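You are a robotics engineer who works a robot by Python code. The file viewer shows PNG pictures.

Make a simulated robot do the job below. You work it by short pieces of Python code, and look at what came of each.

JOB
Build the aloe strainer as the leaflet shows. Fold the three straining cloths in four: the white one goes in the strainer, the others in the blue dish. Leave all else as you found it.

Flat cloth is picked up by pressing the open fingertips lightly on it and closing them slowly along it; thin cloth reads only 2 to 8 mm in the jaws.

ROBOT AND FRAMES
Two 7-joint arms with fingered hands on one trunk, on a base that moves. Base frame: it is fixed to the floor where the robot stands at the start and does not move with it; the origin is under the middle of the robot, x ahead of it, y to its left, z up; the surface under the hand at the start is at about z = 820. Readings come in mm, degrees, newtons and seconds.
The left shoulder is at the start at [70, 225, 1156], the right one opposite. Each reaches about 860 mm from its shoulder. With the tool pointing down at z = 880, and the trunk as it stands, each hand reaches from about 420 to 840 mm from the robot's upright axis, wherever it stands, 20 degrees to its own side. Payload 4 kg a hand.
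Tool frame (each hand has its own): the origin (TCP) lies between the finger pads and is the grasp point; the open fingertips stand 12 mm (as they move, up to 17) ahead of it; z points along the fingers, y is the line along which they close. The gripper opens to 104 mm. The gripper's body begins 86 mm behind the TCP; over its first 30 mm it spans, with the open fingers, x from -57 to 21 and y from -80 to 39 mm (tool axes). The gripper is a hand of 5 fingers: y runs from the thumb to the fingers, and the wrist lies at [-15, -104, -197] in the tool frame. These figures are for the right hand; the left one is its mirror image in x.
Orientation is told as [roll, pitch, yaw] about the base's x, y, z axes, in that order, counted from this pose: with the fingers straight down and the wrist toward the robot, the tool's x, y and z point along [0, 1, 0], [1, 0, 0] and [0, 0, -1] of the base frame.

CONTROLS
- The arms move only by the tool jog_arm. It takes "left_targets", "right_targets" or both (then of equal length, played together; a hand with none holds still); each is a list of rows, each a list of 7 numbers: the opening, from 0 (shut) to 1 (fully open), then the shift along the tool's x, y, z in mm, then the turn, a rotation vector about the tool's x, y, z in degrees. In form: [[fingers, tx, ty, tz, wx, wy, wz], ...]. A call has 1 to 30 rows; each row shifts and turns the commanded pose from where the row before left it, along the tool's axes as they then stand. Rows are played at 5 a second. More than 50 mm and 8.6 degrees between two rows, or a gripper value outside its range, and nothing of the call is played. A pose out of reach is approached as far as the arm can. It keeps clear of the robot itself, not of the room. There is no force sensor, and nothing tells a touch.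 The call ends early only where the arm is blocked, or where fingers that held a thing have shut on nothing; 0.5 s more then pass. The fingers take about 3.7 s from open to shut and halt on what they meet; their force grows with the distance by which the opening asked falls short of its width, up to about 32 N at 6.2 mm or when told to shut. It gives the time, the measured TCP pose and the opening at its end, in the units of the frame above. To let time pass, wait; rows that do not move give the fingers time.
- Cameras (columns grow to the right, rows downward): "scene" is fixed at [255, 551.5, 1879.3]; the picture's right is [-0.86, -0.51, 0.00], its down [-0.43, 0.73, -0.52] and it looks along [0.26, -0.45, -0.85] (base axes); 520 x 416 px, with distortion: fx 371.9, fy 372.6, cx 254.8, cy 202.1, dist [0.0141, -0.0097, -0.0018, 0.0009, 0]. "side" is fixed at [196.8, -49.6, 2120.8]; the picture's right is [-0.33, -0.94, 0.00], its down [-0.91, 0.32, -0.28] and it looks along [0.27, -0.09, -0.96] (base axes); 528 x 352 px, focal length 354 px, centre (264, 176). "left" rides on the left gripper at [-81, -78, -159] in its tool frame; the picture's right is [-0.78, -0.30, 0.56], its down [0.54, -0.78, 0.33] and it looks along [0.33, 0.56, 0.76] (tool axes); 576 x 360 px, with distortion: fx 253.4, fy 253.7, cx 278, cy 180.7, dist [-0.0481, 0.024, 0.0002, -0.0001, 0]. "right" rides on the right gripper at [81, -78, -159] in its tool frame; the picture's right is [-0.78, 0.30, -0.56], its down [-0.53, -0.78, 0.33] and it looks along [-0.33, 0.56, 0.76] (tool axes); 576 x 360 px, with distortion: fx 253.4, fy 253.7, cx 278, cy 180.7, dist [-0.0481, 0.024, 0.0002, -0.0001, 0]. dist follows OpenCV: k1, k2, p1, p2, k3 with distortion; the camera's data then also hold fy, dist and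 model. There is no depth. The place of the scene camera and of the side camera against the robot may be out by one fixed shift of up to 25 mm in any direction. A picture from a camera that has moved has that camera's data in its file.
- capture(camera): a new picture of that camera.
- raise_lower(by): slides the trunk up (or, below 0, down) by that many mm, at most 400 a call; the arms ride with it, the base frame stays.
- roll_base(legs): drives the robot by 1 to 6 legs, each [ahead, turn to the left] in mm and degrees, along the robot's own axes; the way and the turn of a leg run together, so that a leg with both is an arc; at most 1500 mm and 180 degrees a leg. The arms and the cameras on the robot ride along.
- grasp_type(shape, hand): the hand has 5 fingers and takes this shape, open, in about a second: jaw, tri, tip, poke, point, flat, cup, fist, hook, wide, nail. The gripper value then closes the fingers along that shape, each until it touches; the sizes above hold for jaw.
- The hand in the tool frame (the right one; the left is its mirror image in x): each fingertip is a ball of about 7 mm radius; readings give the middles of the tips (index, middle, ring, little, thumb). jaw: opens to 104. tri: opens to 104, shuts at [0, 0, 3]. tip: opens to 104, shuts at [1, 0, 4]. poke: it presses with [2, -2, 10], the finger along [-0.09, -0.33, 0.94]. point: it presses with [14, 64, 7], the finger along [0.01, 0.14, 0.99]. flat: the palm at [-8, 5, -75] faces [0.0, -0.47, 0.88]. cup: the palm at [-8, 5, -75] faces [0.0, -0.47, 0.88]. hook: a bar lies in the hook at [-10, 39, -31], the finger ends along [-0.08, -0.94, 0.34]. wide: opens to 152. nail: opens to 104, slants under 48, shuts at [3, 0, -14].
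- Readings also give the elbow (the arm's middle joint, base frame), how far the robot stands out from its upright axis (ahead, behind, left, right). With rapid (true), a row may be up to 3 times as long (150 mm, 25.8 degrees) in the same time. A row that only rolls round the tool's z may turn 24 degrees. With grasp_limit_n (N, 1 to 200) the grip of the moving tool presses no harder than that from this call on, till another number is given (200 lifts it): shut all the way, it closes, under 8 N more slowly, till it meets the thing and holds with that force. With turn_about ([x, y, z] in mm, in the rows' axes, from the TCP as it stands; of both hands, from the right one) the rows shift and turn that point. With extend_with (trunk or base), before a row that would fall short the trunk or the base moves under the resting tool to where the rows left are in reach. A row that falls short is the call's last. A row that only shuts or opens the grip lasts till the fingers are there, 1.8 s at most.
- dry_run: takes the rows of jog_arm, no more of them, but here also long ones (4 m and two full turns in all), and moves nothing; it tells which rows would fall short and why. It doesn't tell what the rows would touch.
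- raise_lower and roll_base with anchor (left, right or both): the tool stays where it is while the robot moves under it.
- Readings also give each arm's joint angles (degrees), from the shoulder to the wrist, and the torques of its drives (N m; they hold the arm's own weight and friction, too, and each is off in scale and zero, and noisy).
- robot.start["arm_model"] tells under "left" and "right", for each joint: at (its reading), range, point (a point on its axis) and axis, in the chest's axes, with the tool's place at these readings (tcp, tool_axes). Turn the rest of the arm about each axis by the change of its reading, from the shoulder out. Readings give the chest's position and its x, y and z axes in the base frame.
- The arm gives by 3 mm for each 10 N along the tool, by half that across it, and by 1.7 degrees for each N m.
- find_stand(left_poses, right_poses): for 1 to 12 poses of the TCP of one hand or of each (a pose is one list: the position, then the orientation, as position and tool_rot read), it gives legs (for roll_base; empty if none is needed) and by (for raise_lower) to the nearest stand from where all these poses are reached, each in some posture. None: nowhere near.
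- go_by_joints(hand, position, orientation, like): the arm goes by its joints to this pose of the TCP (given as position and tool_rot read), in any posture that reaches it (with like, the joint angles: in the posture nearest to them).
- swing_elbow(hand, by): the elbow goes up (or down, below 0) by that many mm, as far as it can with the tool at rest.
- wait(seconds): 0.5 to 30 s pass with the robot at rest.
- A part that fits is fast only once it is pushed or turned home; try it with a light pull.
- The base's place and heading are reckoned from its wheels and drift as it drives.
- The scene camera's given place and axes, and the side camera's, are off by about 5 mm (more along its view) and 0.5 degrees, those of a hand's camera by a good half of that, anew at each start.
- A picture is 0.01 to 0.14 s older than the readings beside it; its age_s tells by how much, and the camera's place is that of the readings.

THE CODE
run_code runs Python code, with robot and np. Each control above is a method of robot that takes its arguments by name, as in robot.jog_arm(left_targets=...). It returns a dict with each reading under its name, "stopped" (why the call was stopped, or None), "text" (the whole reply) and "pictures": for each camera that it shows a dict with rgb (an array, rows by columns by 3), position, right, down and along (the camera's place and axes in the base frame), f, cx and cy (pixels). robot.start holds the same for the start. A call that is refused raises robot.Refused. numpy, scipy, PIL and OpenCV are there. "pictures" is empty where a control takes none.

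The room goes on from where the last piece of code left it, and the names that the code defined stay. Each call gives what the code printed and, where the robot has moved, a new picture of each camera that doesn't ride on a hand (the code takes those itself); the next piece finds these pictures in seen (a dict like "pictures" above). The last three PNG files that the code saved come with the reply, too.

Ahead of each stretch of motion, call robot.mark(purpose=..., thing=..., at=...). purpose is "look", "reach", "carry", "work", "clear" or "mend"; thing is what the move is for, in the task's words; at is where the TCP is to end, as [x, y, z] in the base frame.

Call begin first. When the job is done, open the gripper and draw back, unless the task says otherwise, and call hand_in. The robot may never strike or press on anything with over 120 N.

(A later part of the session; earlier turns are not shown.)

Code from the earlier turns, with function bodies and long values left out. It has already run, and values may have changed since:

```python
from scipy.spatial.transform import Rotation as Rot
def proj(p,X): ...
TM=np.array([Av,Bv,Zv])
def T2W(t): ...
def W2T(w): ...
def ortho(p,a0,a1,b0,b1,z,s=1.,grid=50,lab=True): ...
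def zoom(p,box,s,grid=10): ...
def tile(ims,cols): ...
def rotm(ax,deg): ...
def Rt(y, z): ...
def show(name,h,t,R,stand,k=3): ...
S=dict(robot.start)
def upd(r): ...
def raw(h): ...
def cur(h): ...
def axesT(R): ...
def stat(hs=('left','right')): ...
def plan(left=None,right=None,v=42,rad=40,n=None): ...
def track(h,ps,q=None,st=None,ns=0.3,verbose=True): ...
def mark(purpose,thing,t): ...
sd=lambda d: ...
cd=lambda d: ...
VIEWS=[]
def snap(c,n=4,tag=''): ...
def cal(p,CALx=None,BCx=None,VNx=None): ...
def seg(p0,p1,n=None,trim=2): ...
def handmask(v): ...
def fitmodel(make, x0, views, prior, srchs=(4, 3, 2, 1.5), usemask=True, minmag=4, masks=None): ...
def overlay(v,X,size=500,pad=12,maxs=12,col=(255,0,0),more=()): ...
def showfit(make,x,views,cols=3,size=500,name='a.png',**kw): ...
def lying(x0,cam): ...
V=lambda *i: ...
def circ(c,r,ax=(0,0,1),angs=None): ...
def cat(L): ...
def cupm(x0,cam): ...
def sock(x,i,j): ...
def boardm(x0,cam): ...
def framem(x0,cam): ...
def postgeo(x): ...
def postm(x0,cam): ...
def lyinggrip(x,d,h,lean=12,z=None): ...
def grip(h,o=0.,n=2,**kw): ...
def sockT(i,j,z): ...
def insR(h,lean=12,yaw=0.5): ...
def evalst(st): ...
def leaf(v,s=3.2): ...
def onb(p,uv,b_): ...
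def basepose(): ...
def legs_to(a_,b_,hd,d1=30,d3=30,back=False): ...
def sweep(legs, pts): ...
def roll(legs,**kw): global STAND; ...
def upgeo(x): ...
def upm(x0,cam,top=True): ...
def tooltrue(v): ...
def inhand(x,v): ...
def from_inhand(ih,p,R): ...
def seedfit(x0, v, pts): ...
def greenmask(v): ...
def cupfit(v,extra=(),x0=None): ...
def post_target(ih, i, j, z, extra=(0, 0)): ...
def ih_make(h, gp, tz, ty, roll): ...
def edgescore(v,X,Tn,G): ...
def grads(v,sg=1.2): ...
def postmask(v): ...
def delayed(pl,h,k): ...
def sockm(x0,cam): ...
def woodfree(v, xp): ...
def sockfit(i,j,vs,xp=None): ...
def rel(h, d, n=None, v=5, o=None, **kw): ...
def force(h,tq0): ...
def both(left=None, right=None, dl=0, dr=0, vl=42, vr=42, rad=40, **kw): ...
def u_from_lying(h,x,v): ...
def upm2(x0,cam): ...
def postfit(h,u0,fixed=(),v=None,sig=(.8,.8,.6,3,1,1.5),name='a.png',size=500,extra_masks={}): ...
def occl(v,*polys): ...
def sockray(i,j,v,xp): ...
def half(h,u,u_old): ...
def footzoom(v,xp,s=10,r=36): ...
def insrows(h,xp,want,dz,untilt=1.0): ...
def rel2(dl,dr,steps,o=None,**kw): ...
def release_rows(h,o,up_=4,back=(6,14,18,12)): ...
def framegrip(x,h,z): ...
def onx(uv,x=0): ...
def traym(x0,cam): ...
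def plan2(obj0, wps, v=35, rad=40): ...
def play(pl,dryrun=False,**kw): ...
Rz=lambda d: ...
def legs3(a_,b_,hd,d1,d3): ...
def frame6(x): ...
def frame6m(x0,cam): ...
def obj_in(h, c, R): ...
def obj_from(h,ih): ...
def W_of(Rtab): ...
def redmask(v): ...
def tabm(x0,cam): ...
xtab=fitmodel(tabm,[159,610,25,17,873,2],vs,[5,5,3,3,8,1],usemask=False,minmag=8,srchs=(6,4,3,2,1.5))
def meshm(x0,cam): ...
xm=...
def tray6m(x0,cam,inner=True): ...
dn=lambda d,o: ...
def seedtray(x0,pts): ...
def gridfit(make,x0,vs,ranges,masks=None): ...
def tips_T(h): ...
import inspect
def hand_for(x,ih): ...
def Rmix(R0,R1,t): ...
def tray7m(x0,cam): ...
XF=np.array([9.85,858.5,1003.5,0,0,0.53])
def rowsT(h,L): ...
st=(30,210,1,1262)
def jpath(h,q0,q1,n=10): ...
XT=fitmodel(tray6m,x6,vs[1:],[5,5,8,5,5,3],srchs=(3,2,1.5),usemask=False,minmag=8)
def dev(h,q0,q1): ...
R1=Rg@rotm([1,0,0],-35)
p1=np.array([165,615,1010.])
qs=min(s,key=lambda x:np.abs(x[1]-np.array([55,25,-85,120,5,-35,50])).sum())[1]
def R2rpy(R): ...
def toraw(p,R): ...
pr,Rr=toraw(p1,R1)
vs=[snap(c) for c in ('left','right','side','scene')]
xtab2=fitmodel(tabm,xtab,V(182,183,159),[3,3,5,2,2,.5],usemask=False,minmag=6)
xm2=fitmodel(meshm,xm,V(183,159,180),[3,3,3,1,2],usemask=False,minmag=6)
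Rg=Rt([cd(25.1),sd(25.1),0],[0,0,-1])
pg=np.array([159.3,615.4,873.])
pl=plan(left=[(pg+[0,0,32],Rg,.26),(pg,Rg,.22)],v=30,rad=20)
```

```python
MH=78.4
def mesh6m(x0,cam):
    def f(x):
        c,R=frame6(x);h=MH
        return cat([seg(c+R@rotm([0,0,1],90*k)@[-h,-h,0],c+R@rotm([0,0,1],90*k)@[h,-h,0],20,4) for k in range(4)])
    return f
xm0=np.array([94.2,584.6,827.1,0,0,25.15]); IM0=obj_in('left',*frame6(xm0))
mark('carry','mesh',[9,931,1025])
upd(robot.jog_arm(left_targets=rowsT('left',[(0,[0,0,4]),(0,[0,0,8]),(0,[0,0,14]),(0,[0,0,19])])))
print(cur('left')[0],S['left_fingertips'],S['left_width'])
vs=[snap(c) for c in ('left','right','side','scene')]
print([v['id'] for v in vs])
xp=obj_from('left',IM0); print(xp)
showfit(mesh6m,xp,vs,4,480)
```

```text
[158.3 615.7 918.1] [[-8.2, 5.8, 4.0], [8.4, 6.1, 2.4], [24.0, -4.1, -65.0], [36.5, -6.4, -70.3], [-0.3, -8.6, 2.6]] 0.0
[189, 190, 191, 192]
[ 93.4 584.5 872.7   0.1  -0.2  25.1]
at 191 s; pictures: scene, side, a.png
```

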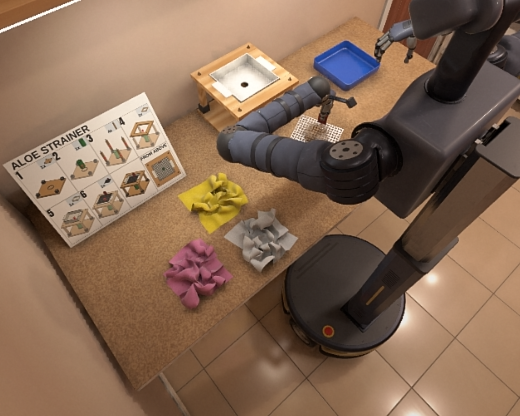

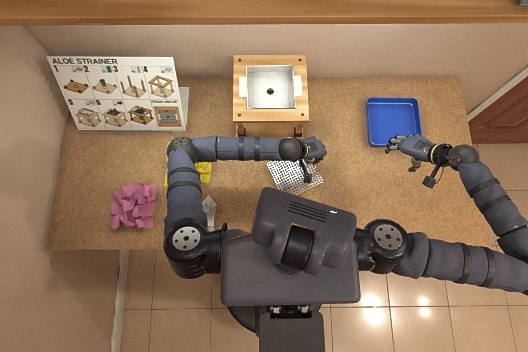

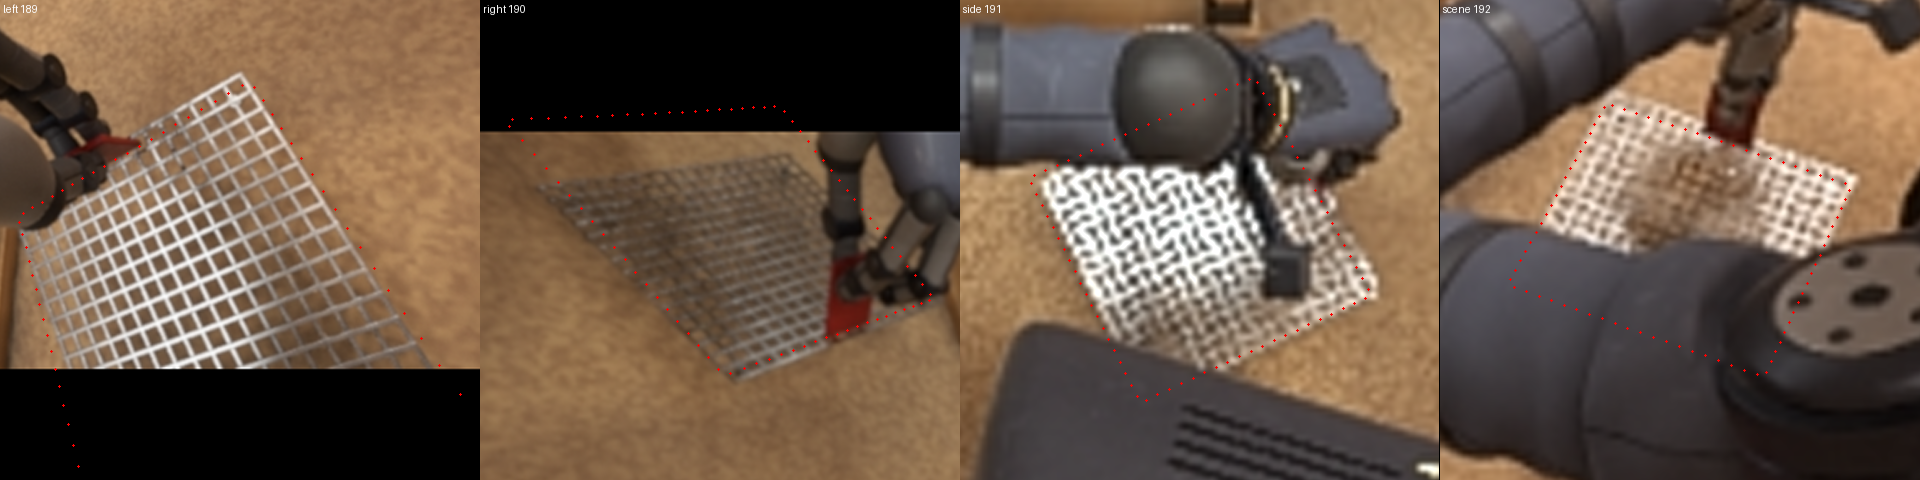

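```python
def xof(c,R): return np.r_[c,Rot.from_matrix(R).as_euler('YXZ',degrees=True)]
def drooped(xp,piv,th):
    c,R=frame6(xp); Rd=rotm(R[:,1],-th); return xof(piv+Rd@(c-piv),Rd@R)
piv=cur('left')[0]+[0,0,-3]
for th in (7,9,11,13):
    x=fitmodel(mesh6m,drooped(xp,piv,th),V(189,190,191),[5,5,8,5,5,3],srchs=(4,3,2,1.5),usemask=False,minmag=6)
    c,R=frame6(x); print(th,'droop',np.degrees(np.arcsin(R[2,0])),'roll',np.degrees(np.arcsin(R[2,1])))
x=fitmodel(mesh6m,drooped(xp,piv,9),V(189,190,191),[5,5,8,5,5,3],srchs=(4,3,2,1.5),usemask=False,minmag=6)
showfit(mesh6m,x,V(189,190,191),3,640)
```

```text
fit [99.11, 589.72, 858.5, -9.71, 6.49, 24.04] +- [0.1, 0.1, 0.15, 0.11, 0.12, 0.1] n [37, 66, 57] med 0.26 px
7 droop 11.501469259032115 roll 1.8938544852064867
fit [99.11, 589.72, 858.49, -9.71, 6.5, 24.03] +- [0.1, 0.1, 0.14, 0.11, 0.12, 0.1] n [37, 67, 57] med 0.26 px
9 droop 11.508566911640957 roll 1.8997961528888747
fit [100.38, 590.06, 860.07, -10.06, 6.44, 24.12] +- [0.1, 0.11, 0.16, 0.14, 0.16, 0.1] n [36, 65, 59] med 0.34 px
11 droop 11.799470696849149 roll 1.6856146791134339
fit [101.18, 590.81, 856.58, -12.79, 7.56, 23.56] +- [0.09, 0.09, 0.14, 0.1, 0.14, 0.1] n [36, 58, 58] med 0.31 px
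13 droop 14.72909406132248 roll 1.6696296254777314
fit [99.11, 589.72, 858.49, -9.71, 6.5, 24.03] +- [0.1, 0.1, 0.14, 0.11, 0.12, 0.1] n [37, 67, 57] med 0.26 px
at 191 s; pictures: a.png
```

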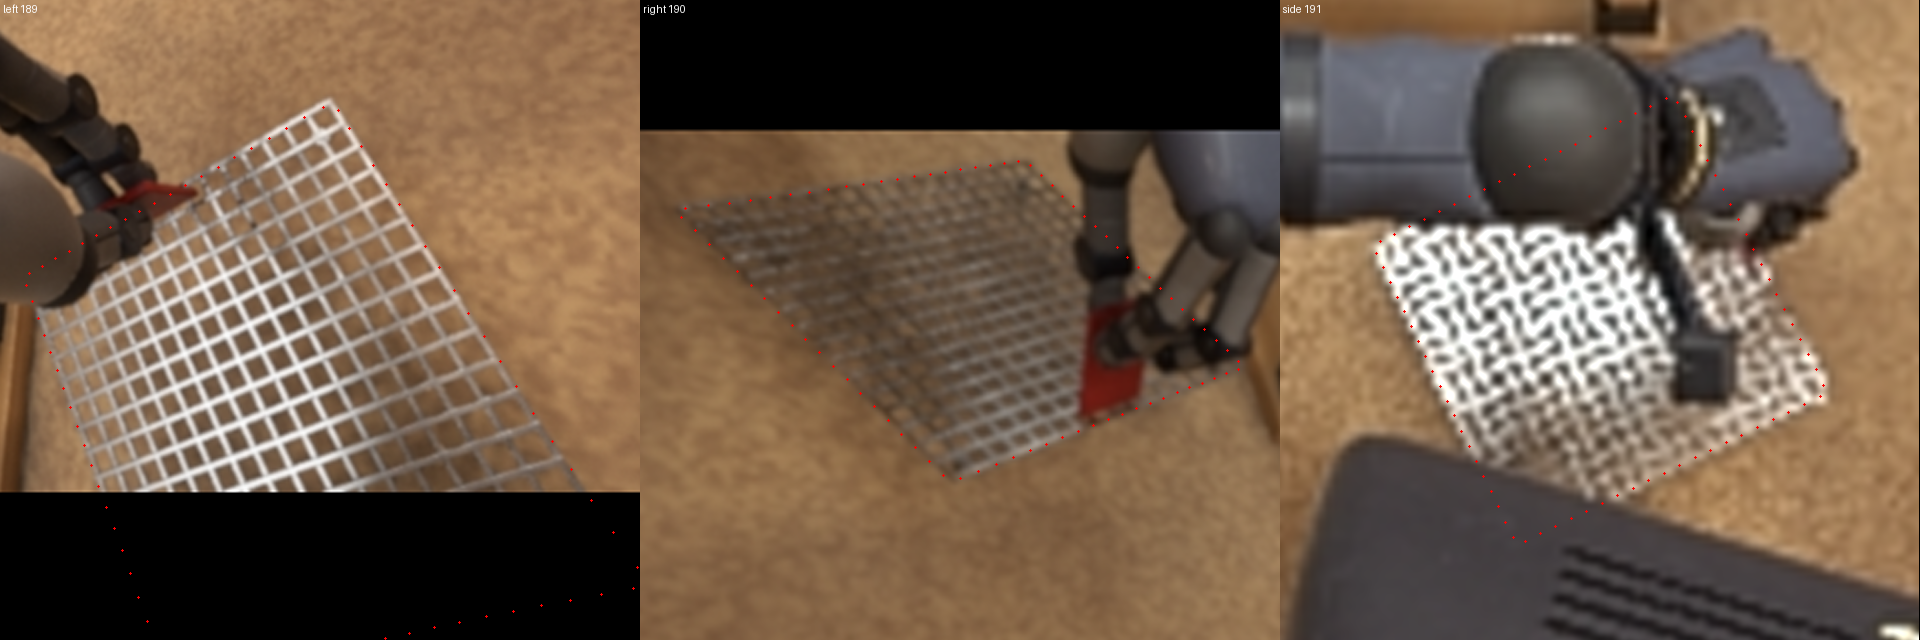

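```python
xmh=x; IM1=obj_in('left',*frame6(xmh))
ph,Rh=hand_for([XT[0],XT[1],XT[2]+25,0,0,XT[5]],IM1); pe,_=hand_for([XT[0],XT[1],XT[2]-35+7,0,0,XT[5]],IM1)
print(ph,pe,axesT(Rh))
show('place','left',pe,Rh,st)
p,R=cur('left')
wps=[(p+[-25,0,90],Rmix(R,Rh,.15),0),(np.array([95,655,1092.]),Rmix(R,Rh,.45),0),(ph+[8,-50,16],Rh,0),(ph,Rh,0)]
pl=plan(left=wps,v=30,rad=45)
print(len(pl['left'][0]))
tr=track('left',pl['left'][1])
for (pp_,RR,_),t in list(zip(pl['left'][1][1:],tr)):
    c=pp_+W2T(RR@IM1[0]); Rm=TM@RR@IM1[1]; K=np.array([c+Rm@[i*MH,j*MH,-7] for i in(-1,1) for j in(-1,1)])
    print(np.round(pp_),np.round(t[0]).astype(int),'minz %.0f maxb %.0f minb %.0f'%(K[:,2].min(),K[:,1].max(),K[:,1].min()))
play(pl,True)
ortho(cal(VIEWS[186]),0,200,490,690,827,4,0).save('a.png')
```

```text
[   7.   934.7 1078.1] [   7.   934.7 1025.1] [[-0.999, -0.038, -0.03], [-0.031, 0.979, -0.203], [0.037, -0.202, -0.979]]
place left 
     margin 21 [ 89  -2 -95  34  79 -66  41] elbow [-171.  606. 1256.]
     margin 21 [  84   -2  -76   34 -120   71 -142] elbow [-169.  604. 1230.]
     margin 20 [ 81  -3 -66  34  51 -74  37] elbow [-165.  602. 1218.]
19
left track: max err 0.0 min margin 23 q end [ 90   0 -82  37  70 -74  40] elbow end [-176.  609. 1268.] min elbow z 1126
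[155. 616. 931.] [ 65  14 -89 107  47 -60  33] minz 847 maxb 693 minb 485
[148. 616. 954.] [ 67  15 -87 110  48 -64  35] minz 871 maxb 691 minb 480
[140. 616. 982.] [ 69  15 -85 113  50 -68  39] minz 901 maxb 690 minb 475
[ 132.  620. 1008.] [ 72  16 -83 114  52 -72  44] minz 929 maxb 691 minb 473
[ 122.  627. 1032.] [ 76  17 -82 115  55 -75  48] minz 955 maxb 694 minb 474
[ 112.  637. 1054.] [ 80  17 -81 115  58 -77  53] minz 980 maxb 699 minb 478
[ 102.  650. 1074.] [ 84  18 -81 114  62 -78  56] minz 1002 maxb 706 minb 486
[  92.  667. 1087.] [ 87  19 -82 111  64 -79  59] minz 1016 maxb 718 minb 501
[  82.  691. 1092.] [ 89  19 -83 107  66 -79  60] minz 1024 maxb 736 minb 523
[  73.  719. 1093.] [ 90  19 -84 103  67 -78  60] minz 1026 maxb 758 minb 550
[  63.  747. 1093.] [ 91  19 -85  97  68 -78  59] minz 1029 maxb 780 minb 578
[  53.  775. 1093.] [ 92  18 -85  91  69 -78  59] minz 1031 maxb 802 minb 608
[  44.  802. 1093.] [ 92  17 -86  85  70 -78  58] minz 1034 maxb 823 minb 638
[  34.  830. 1094.] [ 93  15 -86  77  71 -78  57] minz 1036 maxb 844 minb 669
[  24.  858. 1094.] [ 93  12 -86  69  71 -78  55] minz 1039 maxb 866 minb 702
[  16.  886. 1092.] [ 92   9 -86  59  71 -78  52] minz 1039 maxb 890 minb 732
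[  11.  910. 1086.] [ 92   5 -85  50  71 -76  47] minz 1034 maxb 915 minb 754
[   8.  926. 1081.] [ 91   2 -84  42  70 -75  42] minz 1028 maxb 932 minb 771
[   7.  935. 1078.] [ 90   0 -82  37  70 -74  40] minz 1026 maxb 940 minb 779
19 every row is in reach
left track: max err 0.0 min margin 23 q end [ 90   0 -82  37  70 -74  40] elbow end [-176.  609. 1268.] min elbow z 1126
at 191 s; pictures: scene, side, a.png
```

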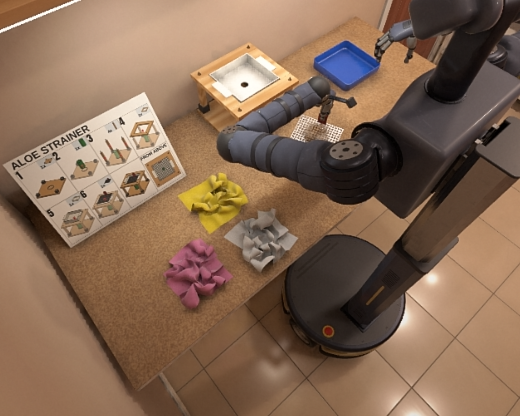

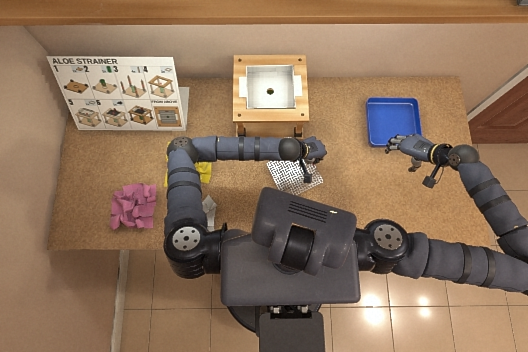

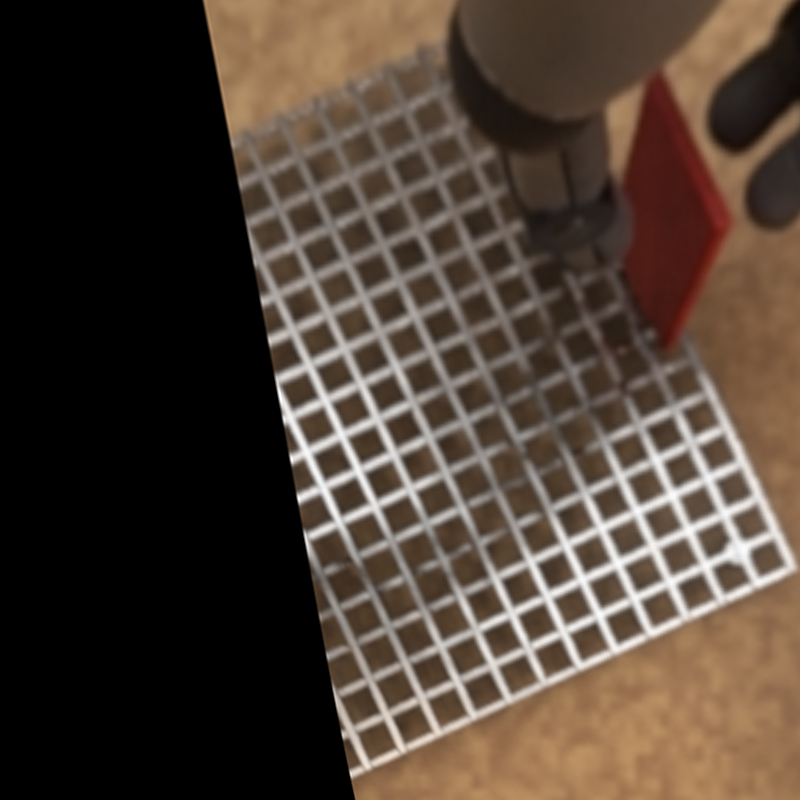

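```python
wps=[(p+[-22,-3,105],Rmix(R,Rh,.18),0),(np.array([97,650,1112.]),Rmix(R,Rh,.48),0),(ph+[8,-55,32],Rh,0),(ph+[0,0,5],Rh,0)]
pl=plan(left=wps,v=30,rad=45)
mark('carry','mesh',pe)
if play(pl,True):
    play(pl)
    vs=[snap(c) for c in ('left','side','scene','right')]
    print([v['id'] for v in vs],S['left_fingertips'])
    xp=obj_from('left',IM1); print(xp)
    showfit(mesh6m,xp,vs[:3],3,640)
```

```text
20 every row is in reach
left track: max err 0.0 min margin 23 q end [ 91   0 -83  37  71 -74  40] elbow end [-175.  609. 1272.] min elbow z 1126
left at [   7.3  935.2 1082.9] off [ 0.3  0.6 -0.2] ang 0.1 w 0.0 q [88, -1, -72, 37, 60, -78, 38] elb [-169.0, 601.0, 1256.0]
[193, 194, 195, 196] [[-8.2, 5.8, 4.0], [10.0, 5.7, 3.1], [25.1, -3.5, -65.4], [36.5, -6.4, -70.3], [-0.3, -8.6, 2.6]]
[  10.1  860.  1037.5    0.    -0.1   91.6]
at 196 s; pictures: scene, side, a.png
```

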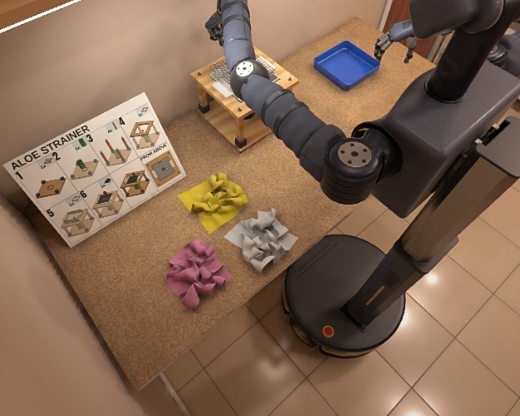

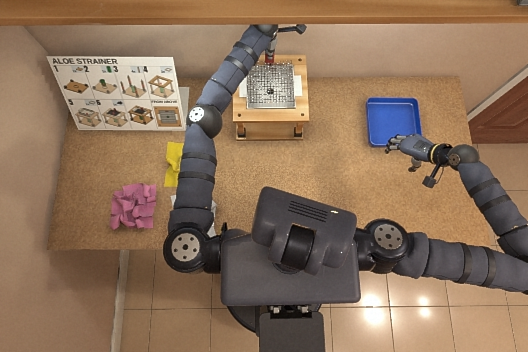

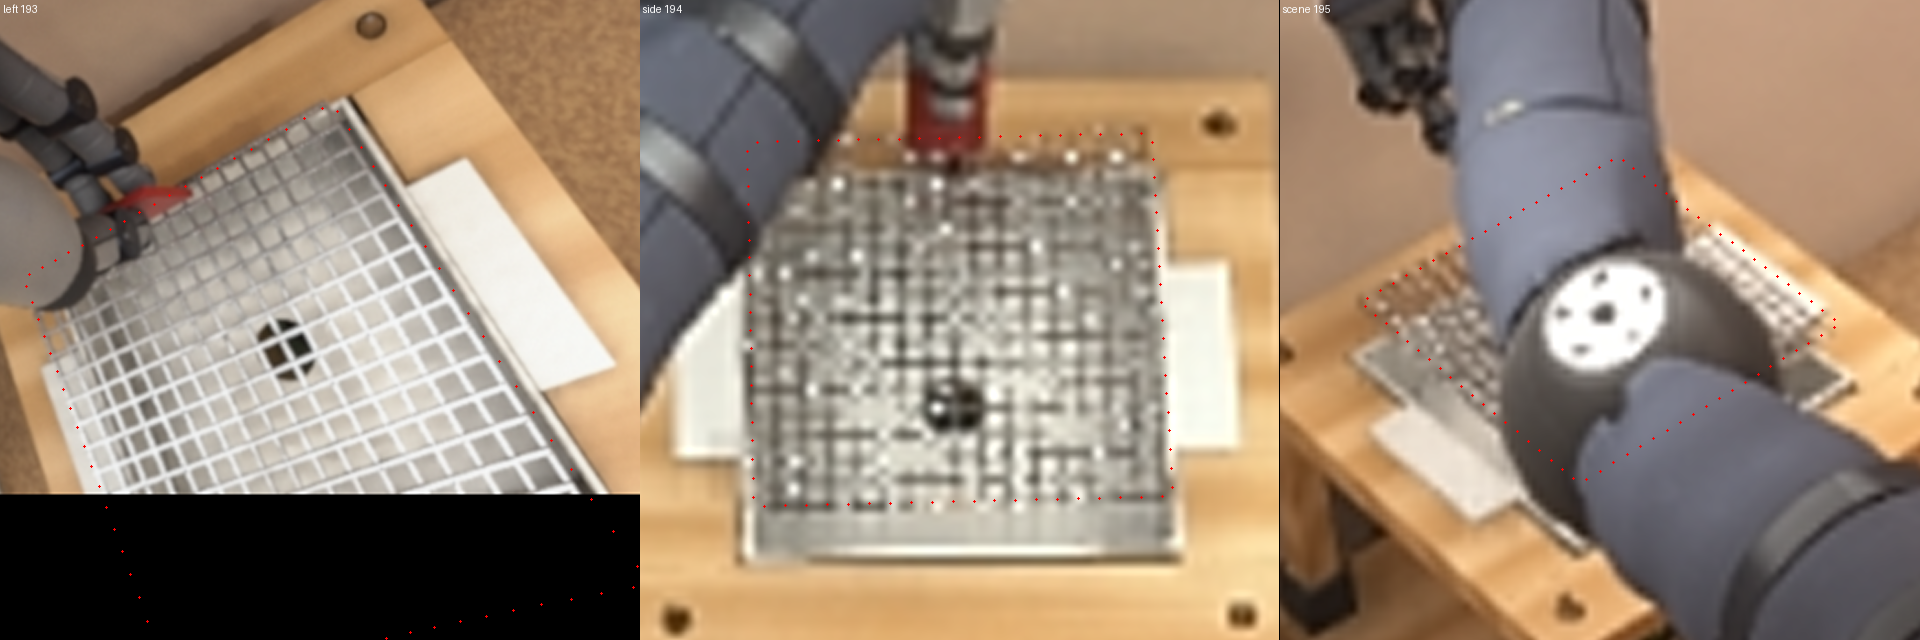

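```python
from scipy.ndimage import gaussian_filter, map_coordinates
from scipy.optimize import minimize
def wirepts(x,half,N=16):
    c,R=frame6(x); k=np.linspace(-half,half,N+1); m=(k[:-1]+k[1:])/2
    U,W_=np.meshgrid(k,m); A=np.stack([U.ravel(),W_.ravel(),0*U.ravel()],1); B=A[:,[1,0,2]]
    d=np.r_[np.tile([1,0,0],(len(A),1)),np.tile([0,1,0],(len(A),1))]
    return c+np.r_[A,B]@R.T, d@R.T
def wirefit(v,x0,half=77.3,freehalf=False,prior=(4,4,4,4,4,3)):
    q=cal(v); g=gaussian_filter(v['rgb'][...,2].astype(float),.8); hm=handmask(v)
    P,_=wirepts(x0,half); uv=proj(q,T2W(P)); H_,W_=g.shape
    ok=(uv[:,0]>8)&(uv[:,0]<W_-8)&(uv[:,1]>8)&(uv[:,1]<H_-8)
    ok[ok]&=~np.array(hm,bool)[uv[ok,1].astype(int),uv[ok,0].astype(int)] if MASKTRUE else np.array(hm,bool)[uv[ok,1].astype(int),uv[ok,0].astype(int)]
    def I(P): u=proj(q,T2W(P)); return map_coordinates(g,[u[:,1],u[:,0]],order=1,mode='nearest')
    def cost(y):
        P,d=wirepts(y[:6],y[6] if freehalf else half); P=P[ok]; d=d[ok]
        r=I(P)-.5*(I(P+3*d)+I(P-3*d)); return -np.mean(np.tanh(r/40))+1e-3*np.sum(((y[:6]-x0)/np.array(prior))**2)
    y=np.r_[x0,half]
    s=minimize(cost,y,method='Powell',options=dict(xtol=1e-3,ftol=1e-7,direc=np.eye(7)*.3))
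    s=minimize(cost,s.x,method='Nelder-Mead',options=dict(initial_simplex=np.vstack([s.x,s.x+.4*np.eye(7)]),xatol=1e-3,fatol=1e-7,maxiter=4000))
    print('wire',np.round(s.x,2),'score %.3f (start %.3f) n %d'%(-s.fun,-cost(y),ok.sum())); return s.x
hm=handmask(VIEWS[186]); print(type(hm),np.array(hm).dtype,np.array(hm).mean(), np.array(hm)[300,50],np.array(hm)[50,500])
MASKTRUE=bool(np.array(hm)[300,50])
y0=wirefit(VIEWS[186],xm0,freehalf=True,prior=(4,4,.2,.1,.1,3))
y1=wirefit(VIEWS[189],xmh,half=y0[6])
y2=wirefit(VIEWS[193],xp,half=y0[6])
tile([overlay(VIEWS[i],wirepts(y[:6],y0[6])[0],640) for i,y in ((186,y0),(189,y1),(193,y2))],3).save('a.png')
```

```text
<class 'numpy.ndarray'> bool 0.34578510802469137 True False
wire [ 94.9 585.3 827.1  -0.    0.   24.5  77.5] score 0.437 (start 0.394) n 7
wire [100.4 590.4 859.4 -10.2   5.8  23.9  77. ] score 0.826 (start 0.585) n 85
wire [   8.1  862.  1034.3    0.8    2.8   91.2   77.7] score 0.571 (start -0.036) n 146
at 196 s; pictures: a.png
```

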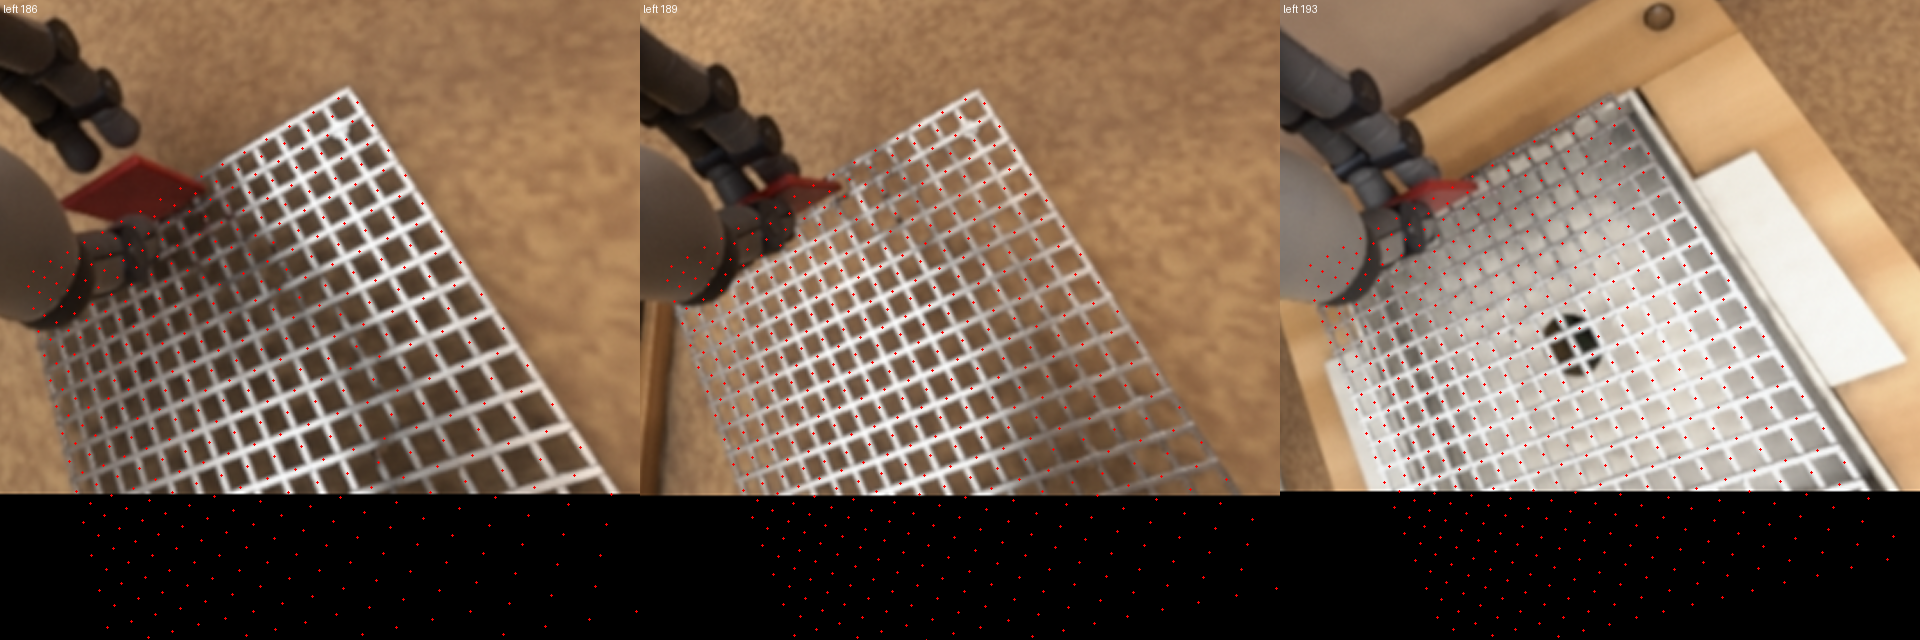

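```python
_hm=handmask
def handmask2(v):
    m=np.zeros((360,576),bool); m[:262,:300]=True; m[:215,:335]=True; return m
handmask=handmask2
y0=wirefit(VIEWS[186],xm0,freehalf=True,prior=(4,4,.2,.1,.1,3))
y1=wirefit(VIEWS[189],y1[:6],half=y0[6])
y2=wirefit(VIEWS[193],y2[:6],half=y0[6])
handmask=_hm
xtl=fitmodel(tray6m,XT,V(193),[2,2,.3,.2,.2,1],srchs=(3,2,1.5),usemask=False,minmag=8)
xfl=fitmodel(frame6m,XF,V(193),[2,2,.3,.2,.2,1],srchs=(3,2,1.5),usemask=False,minmag=8)
tile([overlay(VIEWS[193],wirepts(y2[:6],y0[6])[0],800),overlay(VIEWS[193],np.r_[tray6m(XT,0)(XT)[0],frame6m(XF,W2T(cal(VIEWS[193])['position']))(XF)[0]],800)],2).save('a.png')
showfit(mesh6m,y2[:6],V(194,195),2,700,name='b.png')
```

```text
wire [ 94.6 585.2 827.1  -0.   -0.   25.   77.6] score 0.819 (start 0.789) n 324
wire [100.3 590.4 859.5 -10.    5.4  24.1  84. ] score 0.849 (start 0.847) n 349
wire [   7.7  861.9 1034.6   -1.8    4.9   91.6   76.5] score 0.439 (start 0.420) n 358
fit [10.37, 860.13, 1004.92, 0.85, -0.02, 91.59] +- [0.09, 0.11, 0.23, 0.17, 0.2, 0.06] n [70] med 0.20 px
fit [9.71, 860.18, 1004.09, -0.39, -0.05, 0.4] +- [0.13, 0.21, 0.32, 0.18, 0.17, 0.06] n [73] med 0.18 px
at 196 s; pictures: a.png, b.png
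```

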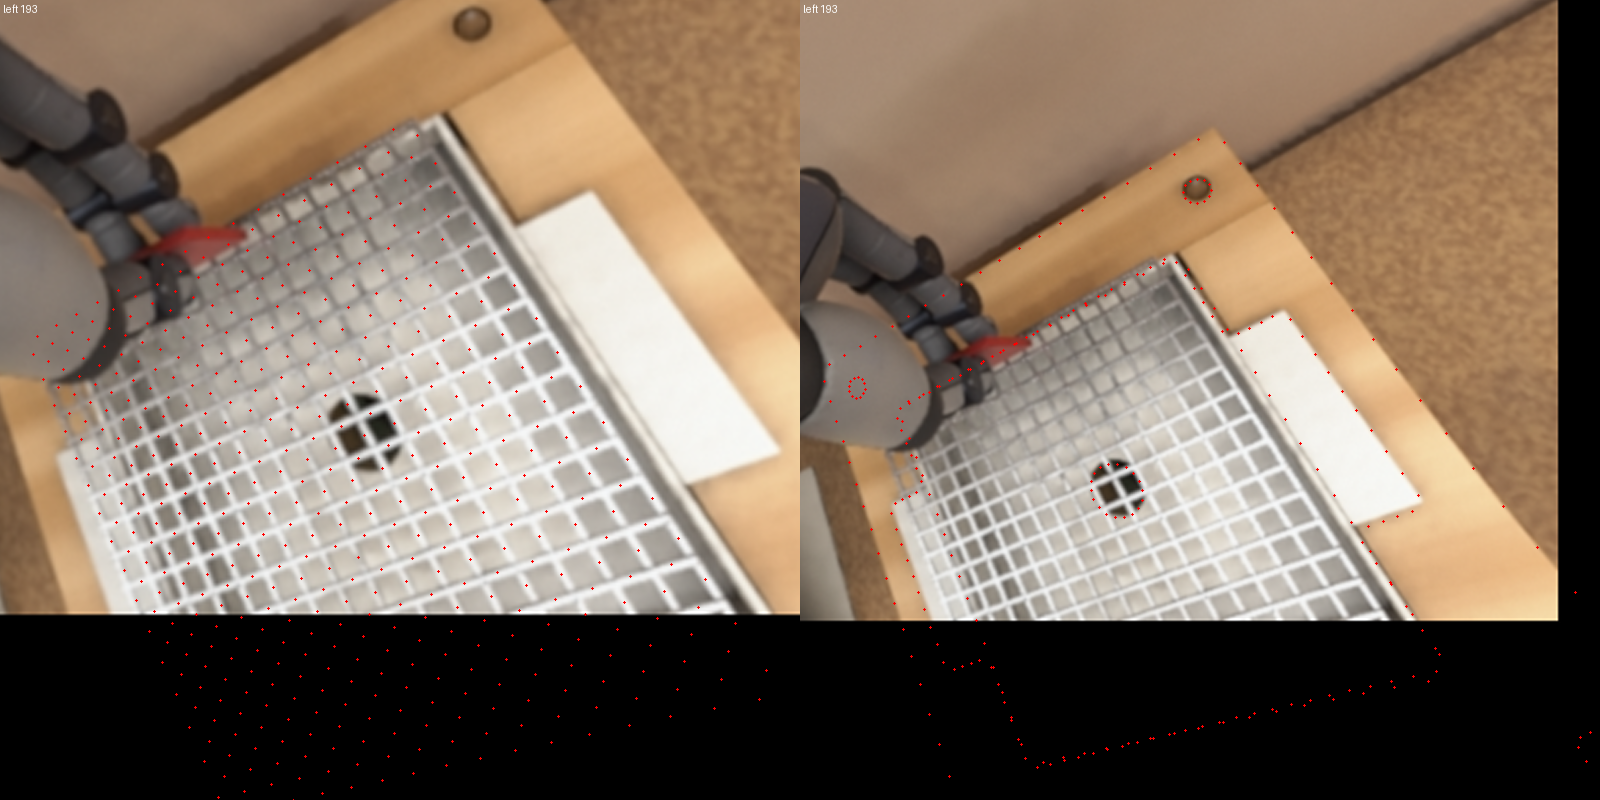

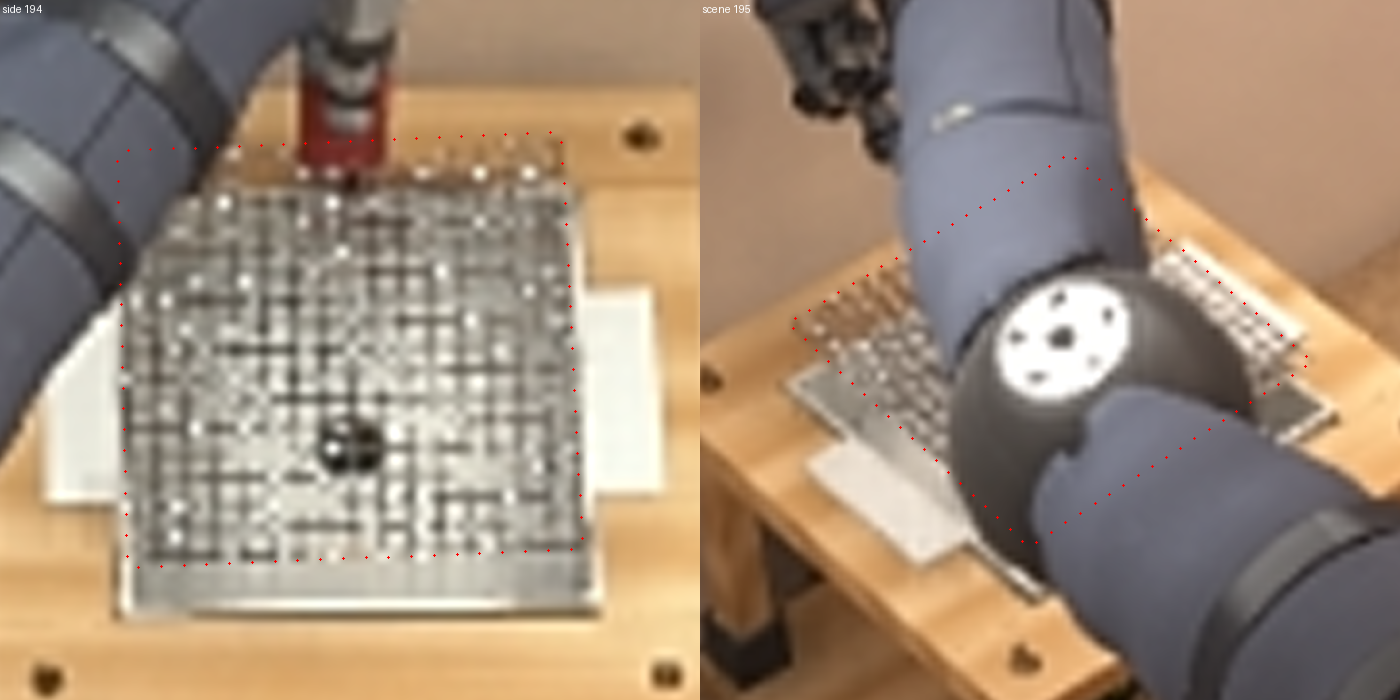

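```python
def wirefit2(v,x0,half=77.6,prior=(4,4,4,4,4,3)):
    q=cal(v); g=gaussian_filter(v['rgb'][...,2].astype(float),.7); hm=handmask2(v)
    P,_=wirepts(x0,half); uv=proj(q,T2W(P)); H_,W_=g.shape
    ok=(uv[:,0]>8)&(uv[:,0]<W_-8)&(uv[:,1]>8)&(uv[:,1]<H_-8); ok[ok]&=~hm[uv[ok,1].astype(int),uv[ok,0].astype(int)]
    def I(P): u=proj(q,T2W(P)); return map_coordinates(g,[u[:,1],u[:,0]],order=1,mode='nearest')
    def cost(y):
        P,d=wirepts(y,half); P=P[ok]; d=d[ok]; c=I(P); a=c-I(P+2.2*d); b=c-I(P-2.2*d)
        r=np.where(a*b>0,np.minimum(abs(a),abs(b)),0)+.15*abs(a+b); return -np.mean(np.tanh(r/25))+1e-3*np.sum(((y-x0)/np.array(prior))**2)
    s=minimize(cost,x0,method='Nelder-Mead',options=dict(initial_simplex=np.vstack([x0,x0+.7*np.eye(6)]),xatol=1e-3,fatol=1e-7,maxiter=4000))
    s=minimize(cost,s.x,method='Nelder-Mead',options=dict(initial_simplex=np.vstack([s.x,s.x-.7*np.eye(6)]),xatol=1e-3,fatol=1e-7,maxiter=4000))
    print('wire',np.round(s.x,2),'score %.3f (start %.3f) n %d'%(-s.fun,-cost(x0),ok.sum())); return s.x
for s0 in ([8.1,862,1034.3,.8,2.8,91.2],[7.7,861.9,1034.6,-1.8,4.9,91.6],[8.5,861.5,1035,.8,2,91.5]):
    y3=wirefit2(VIEWS[193],np.array(s0))
y3=wirefit2(VIEWS[193],np.array([8.1,862,1034.3,.8,2.8,91.2]))
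overlay(VIEWS[193],wirepts(y3,77.6)[0],1000).save('a.png')
showfit(mesh6m,y3,V(194,195),2,700,name='b.png')
```

```text
wire [   8.5  862.4 1036.    -0.4    1.4   91.4] score 0.695 (start 0.669) n 357
wire [   8.5  862.4 1036.    -0.4    1.4   91.4] score 0.693 (start 0.571) n 358
wire [   8.5  862.4 1036.    -0.4    1.4   91.4] score 0.692 (start 0.572) n 355
wire [   8.5  862.4 1036.    -0.4    1.4   91.4] score 0.695 (start 0.669) n 357
at 196 s; pictures: a.png, b.png
```

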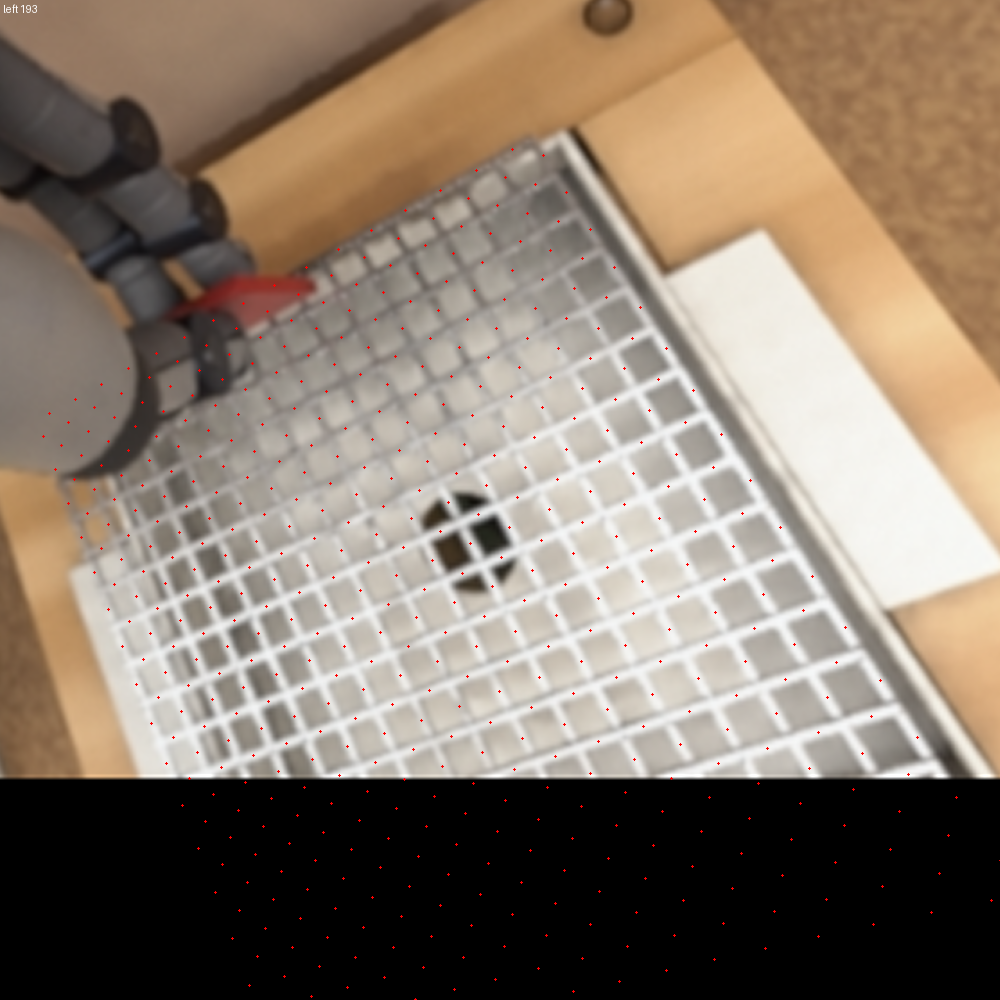

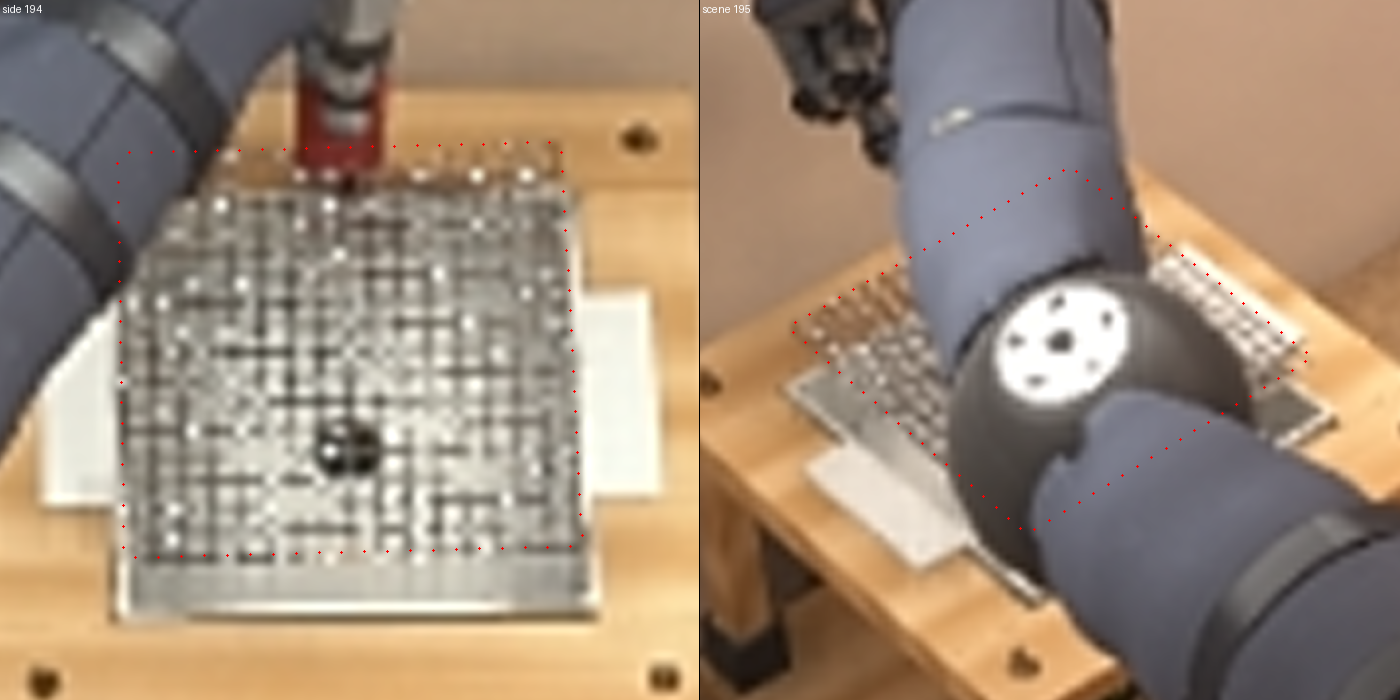

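```python
tqL=np.array(S['left_joint torques']); IM2=obj_in('left',*frame6(y3))
p,R=cur('left')
upd(robot.jog_arm(left_targets=rowsT('left',[(0,[1,-1.2,-7]),(0,[.5,-.7,-10]),(0,[0,0,-8]),(0,[0,0,-6]),(0,[0,0,-6])])))
print(cur('left')[0]-p,force('left',tqL),S['left_fingertips'])
vs=[snap(c) for c in ('left','side','scene')]
xp=obj_from('left',IM2); print(xp)
y4=wirefit2(vs[0],xp)
tile([overlay(vs[0],wirepts(y4,77.6)[0],800),overlay(vs[1],mesh6m(y4,0)(y4)[0],800)],2).save('a.png')
```

```text
[  0.9  -2.5 -36.7] [-1.   0.4 -0.4] [[-8.2, 5.8, 4.0], [9.2, 5.6, 3.5], [25.1, -3.5, -65.4], [36.5, -6.4, -70.3], [-0.3, -8.6, 2.6]]
[  9.4 860.1 999.   -0.4   1.6  91.4]
wire [  8.6 859.4 999.4  -2.3   1.1  90.4] score 0.757 (start 0.490) n 354
at 197 s; pictures: scene, side, a.png
```

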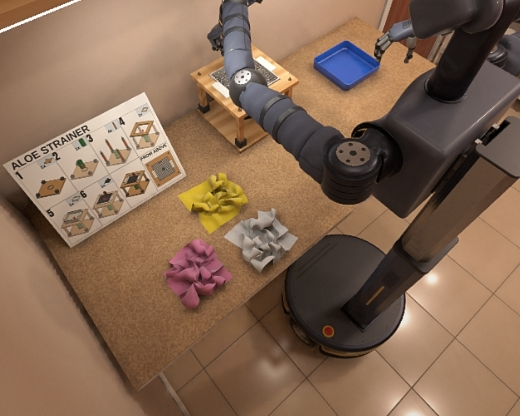

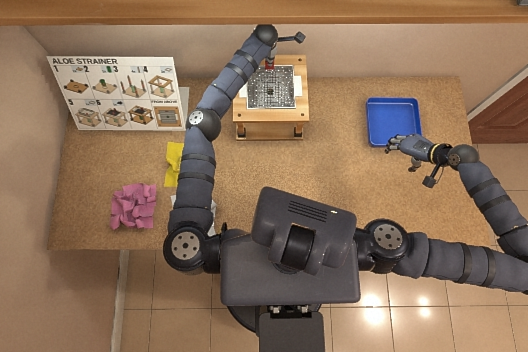

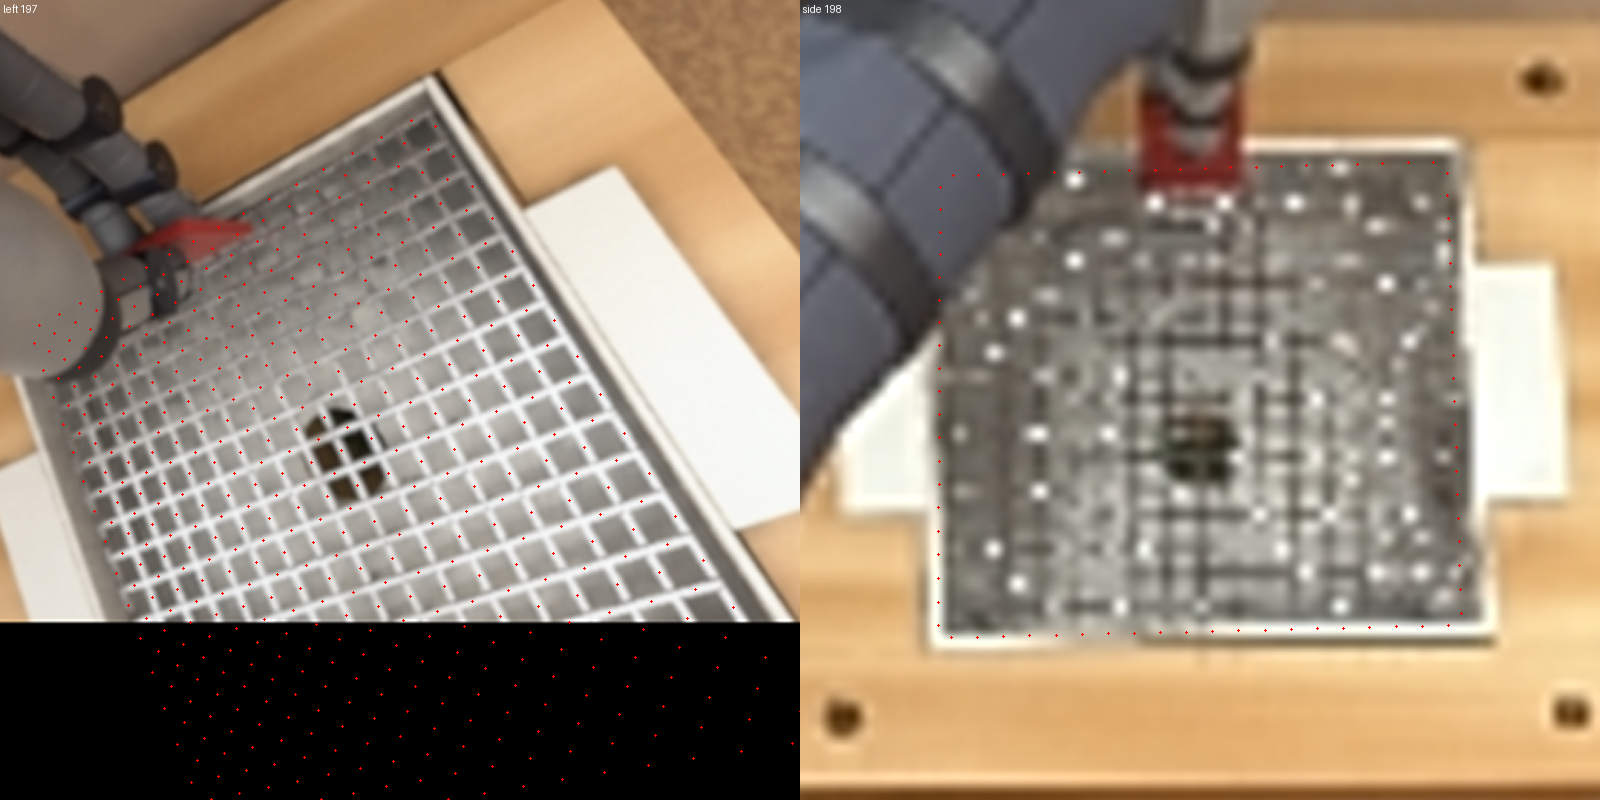

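```python
p,R=cur('left')
upd(robot.jog_arm(left_targets=rowsT('left',[(0,[.3,.3,-5]),(0,[.3,.3,-7]),(0,[0,0,-5]),(0,[0,0,-2.5])])))
print(cur('left')[0]-p,cur('left')[0],force('left',tqL),S['left_fingertips'])
vs=[snap(c) for c in ('left','side')]
y5=wirefit2(vs[0],y4+np.r_[cur('left')[0]-p,0,0,0])
tile([overlay(vs[0],wirepts(y5,77.6)[0],800),overlay(vs[1],mesh6m(y5,0)(y5)[0],800)],2).save('a.png')
```

```text
[  1.8   0.7 -19.4] [  10.   933.4 1026.8] [-1.5 -0.1  0.2] [[-8.2, 5.8, 4.0], [9.2, 5.6, 3.5], [25.1, -3.5, -65.4], [36.5, -6.4, -70.3], [1.0, -9.0, 3.3]]
wire [  9.4 859.2 980.   -1.1   0.1  89.8] score 0.795 (start 0.539) n 350
at 198 s; pictures: scene, side, a.png
```

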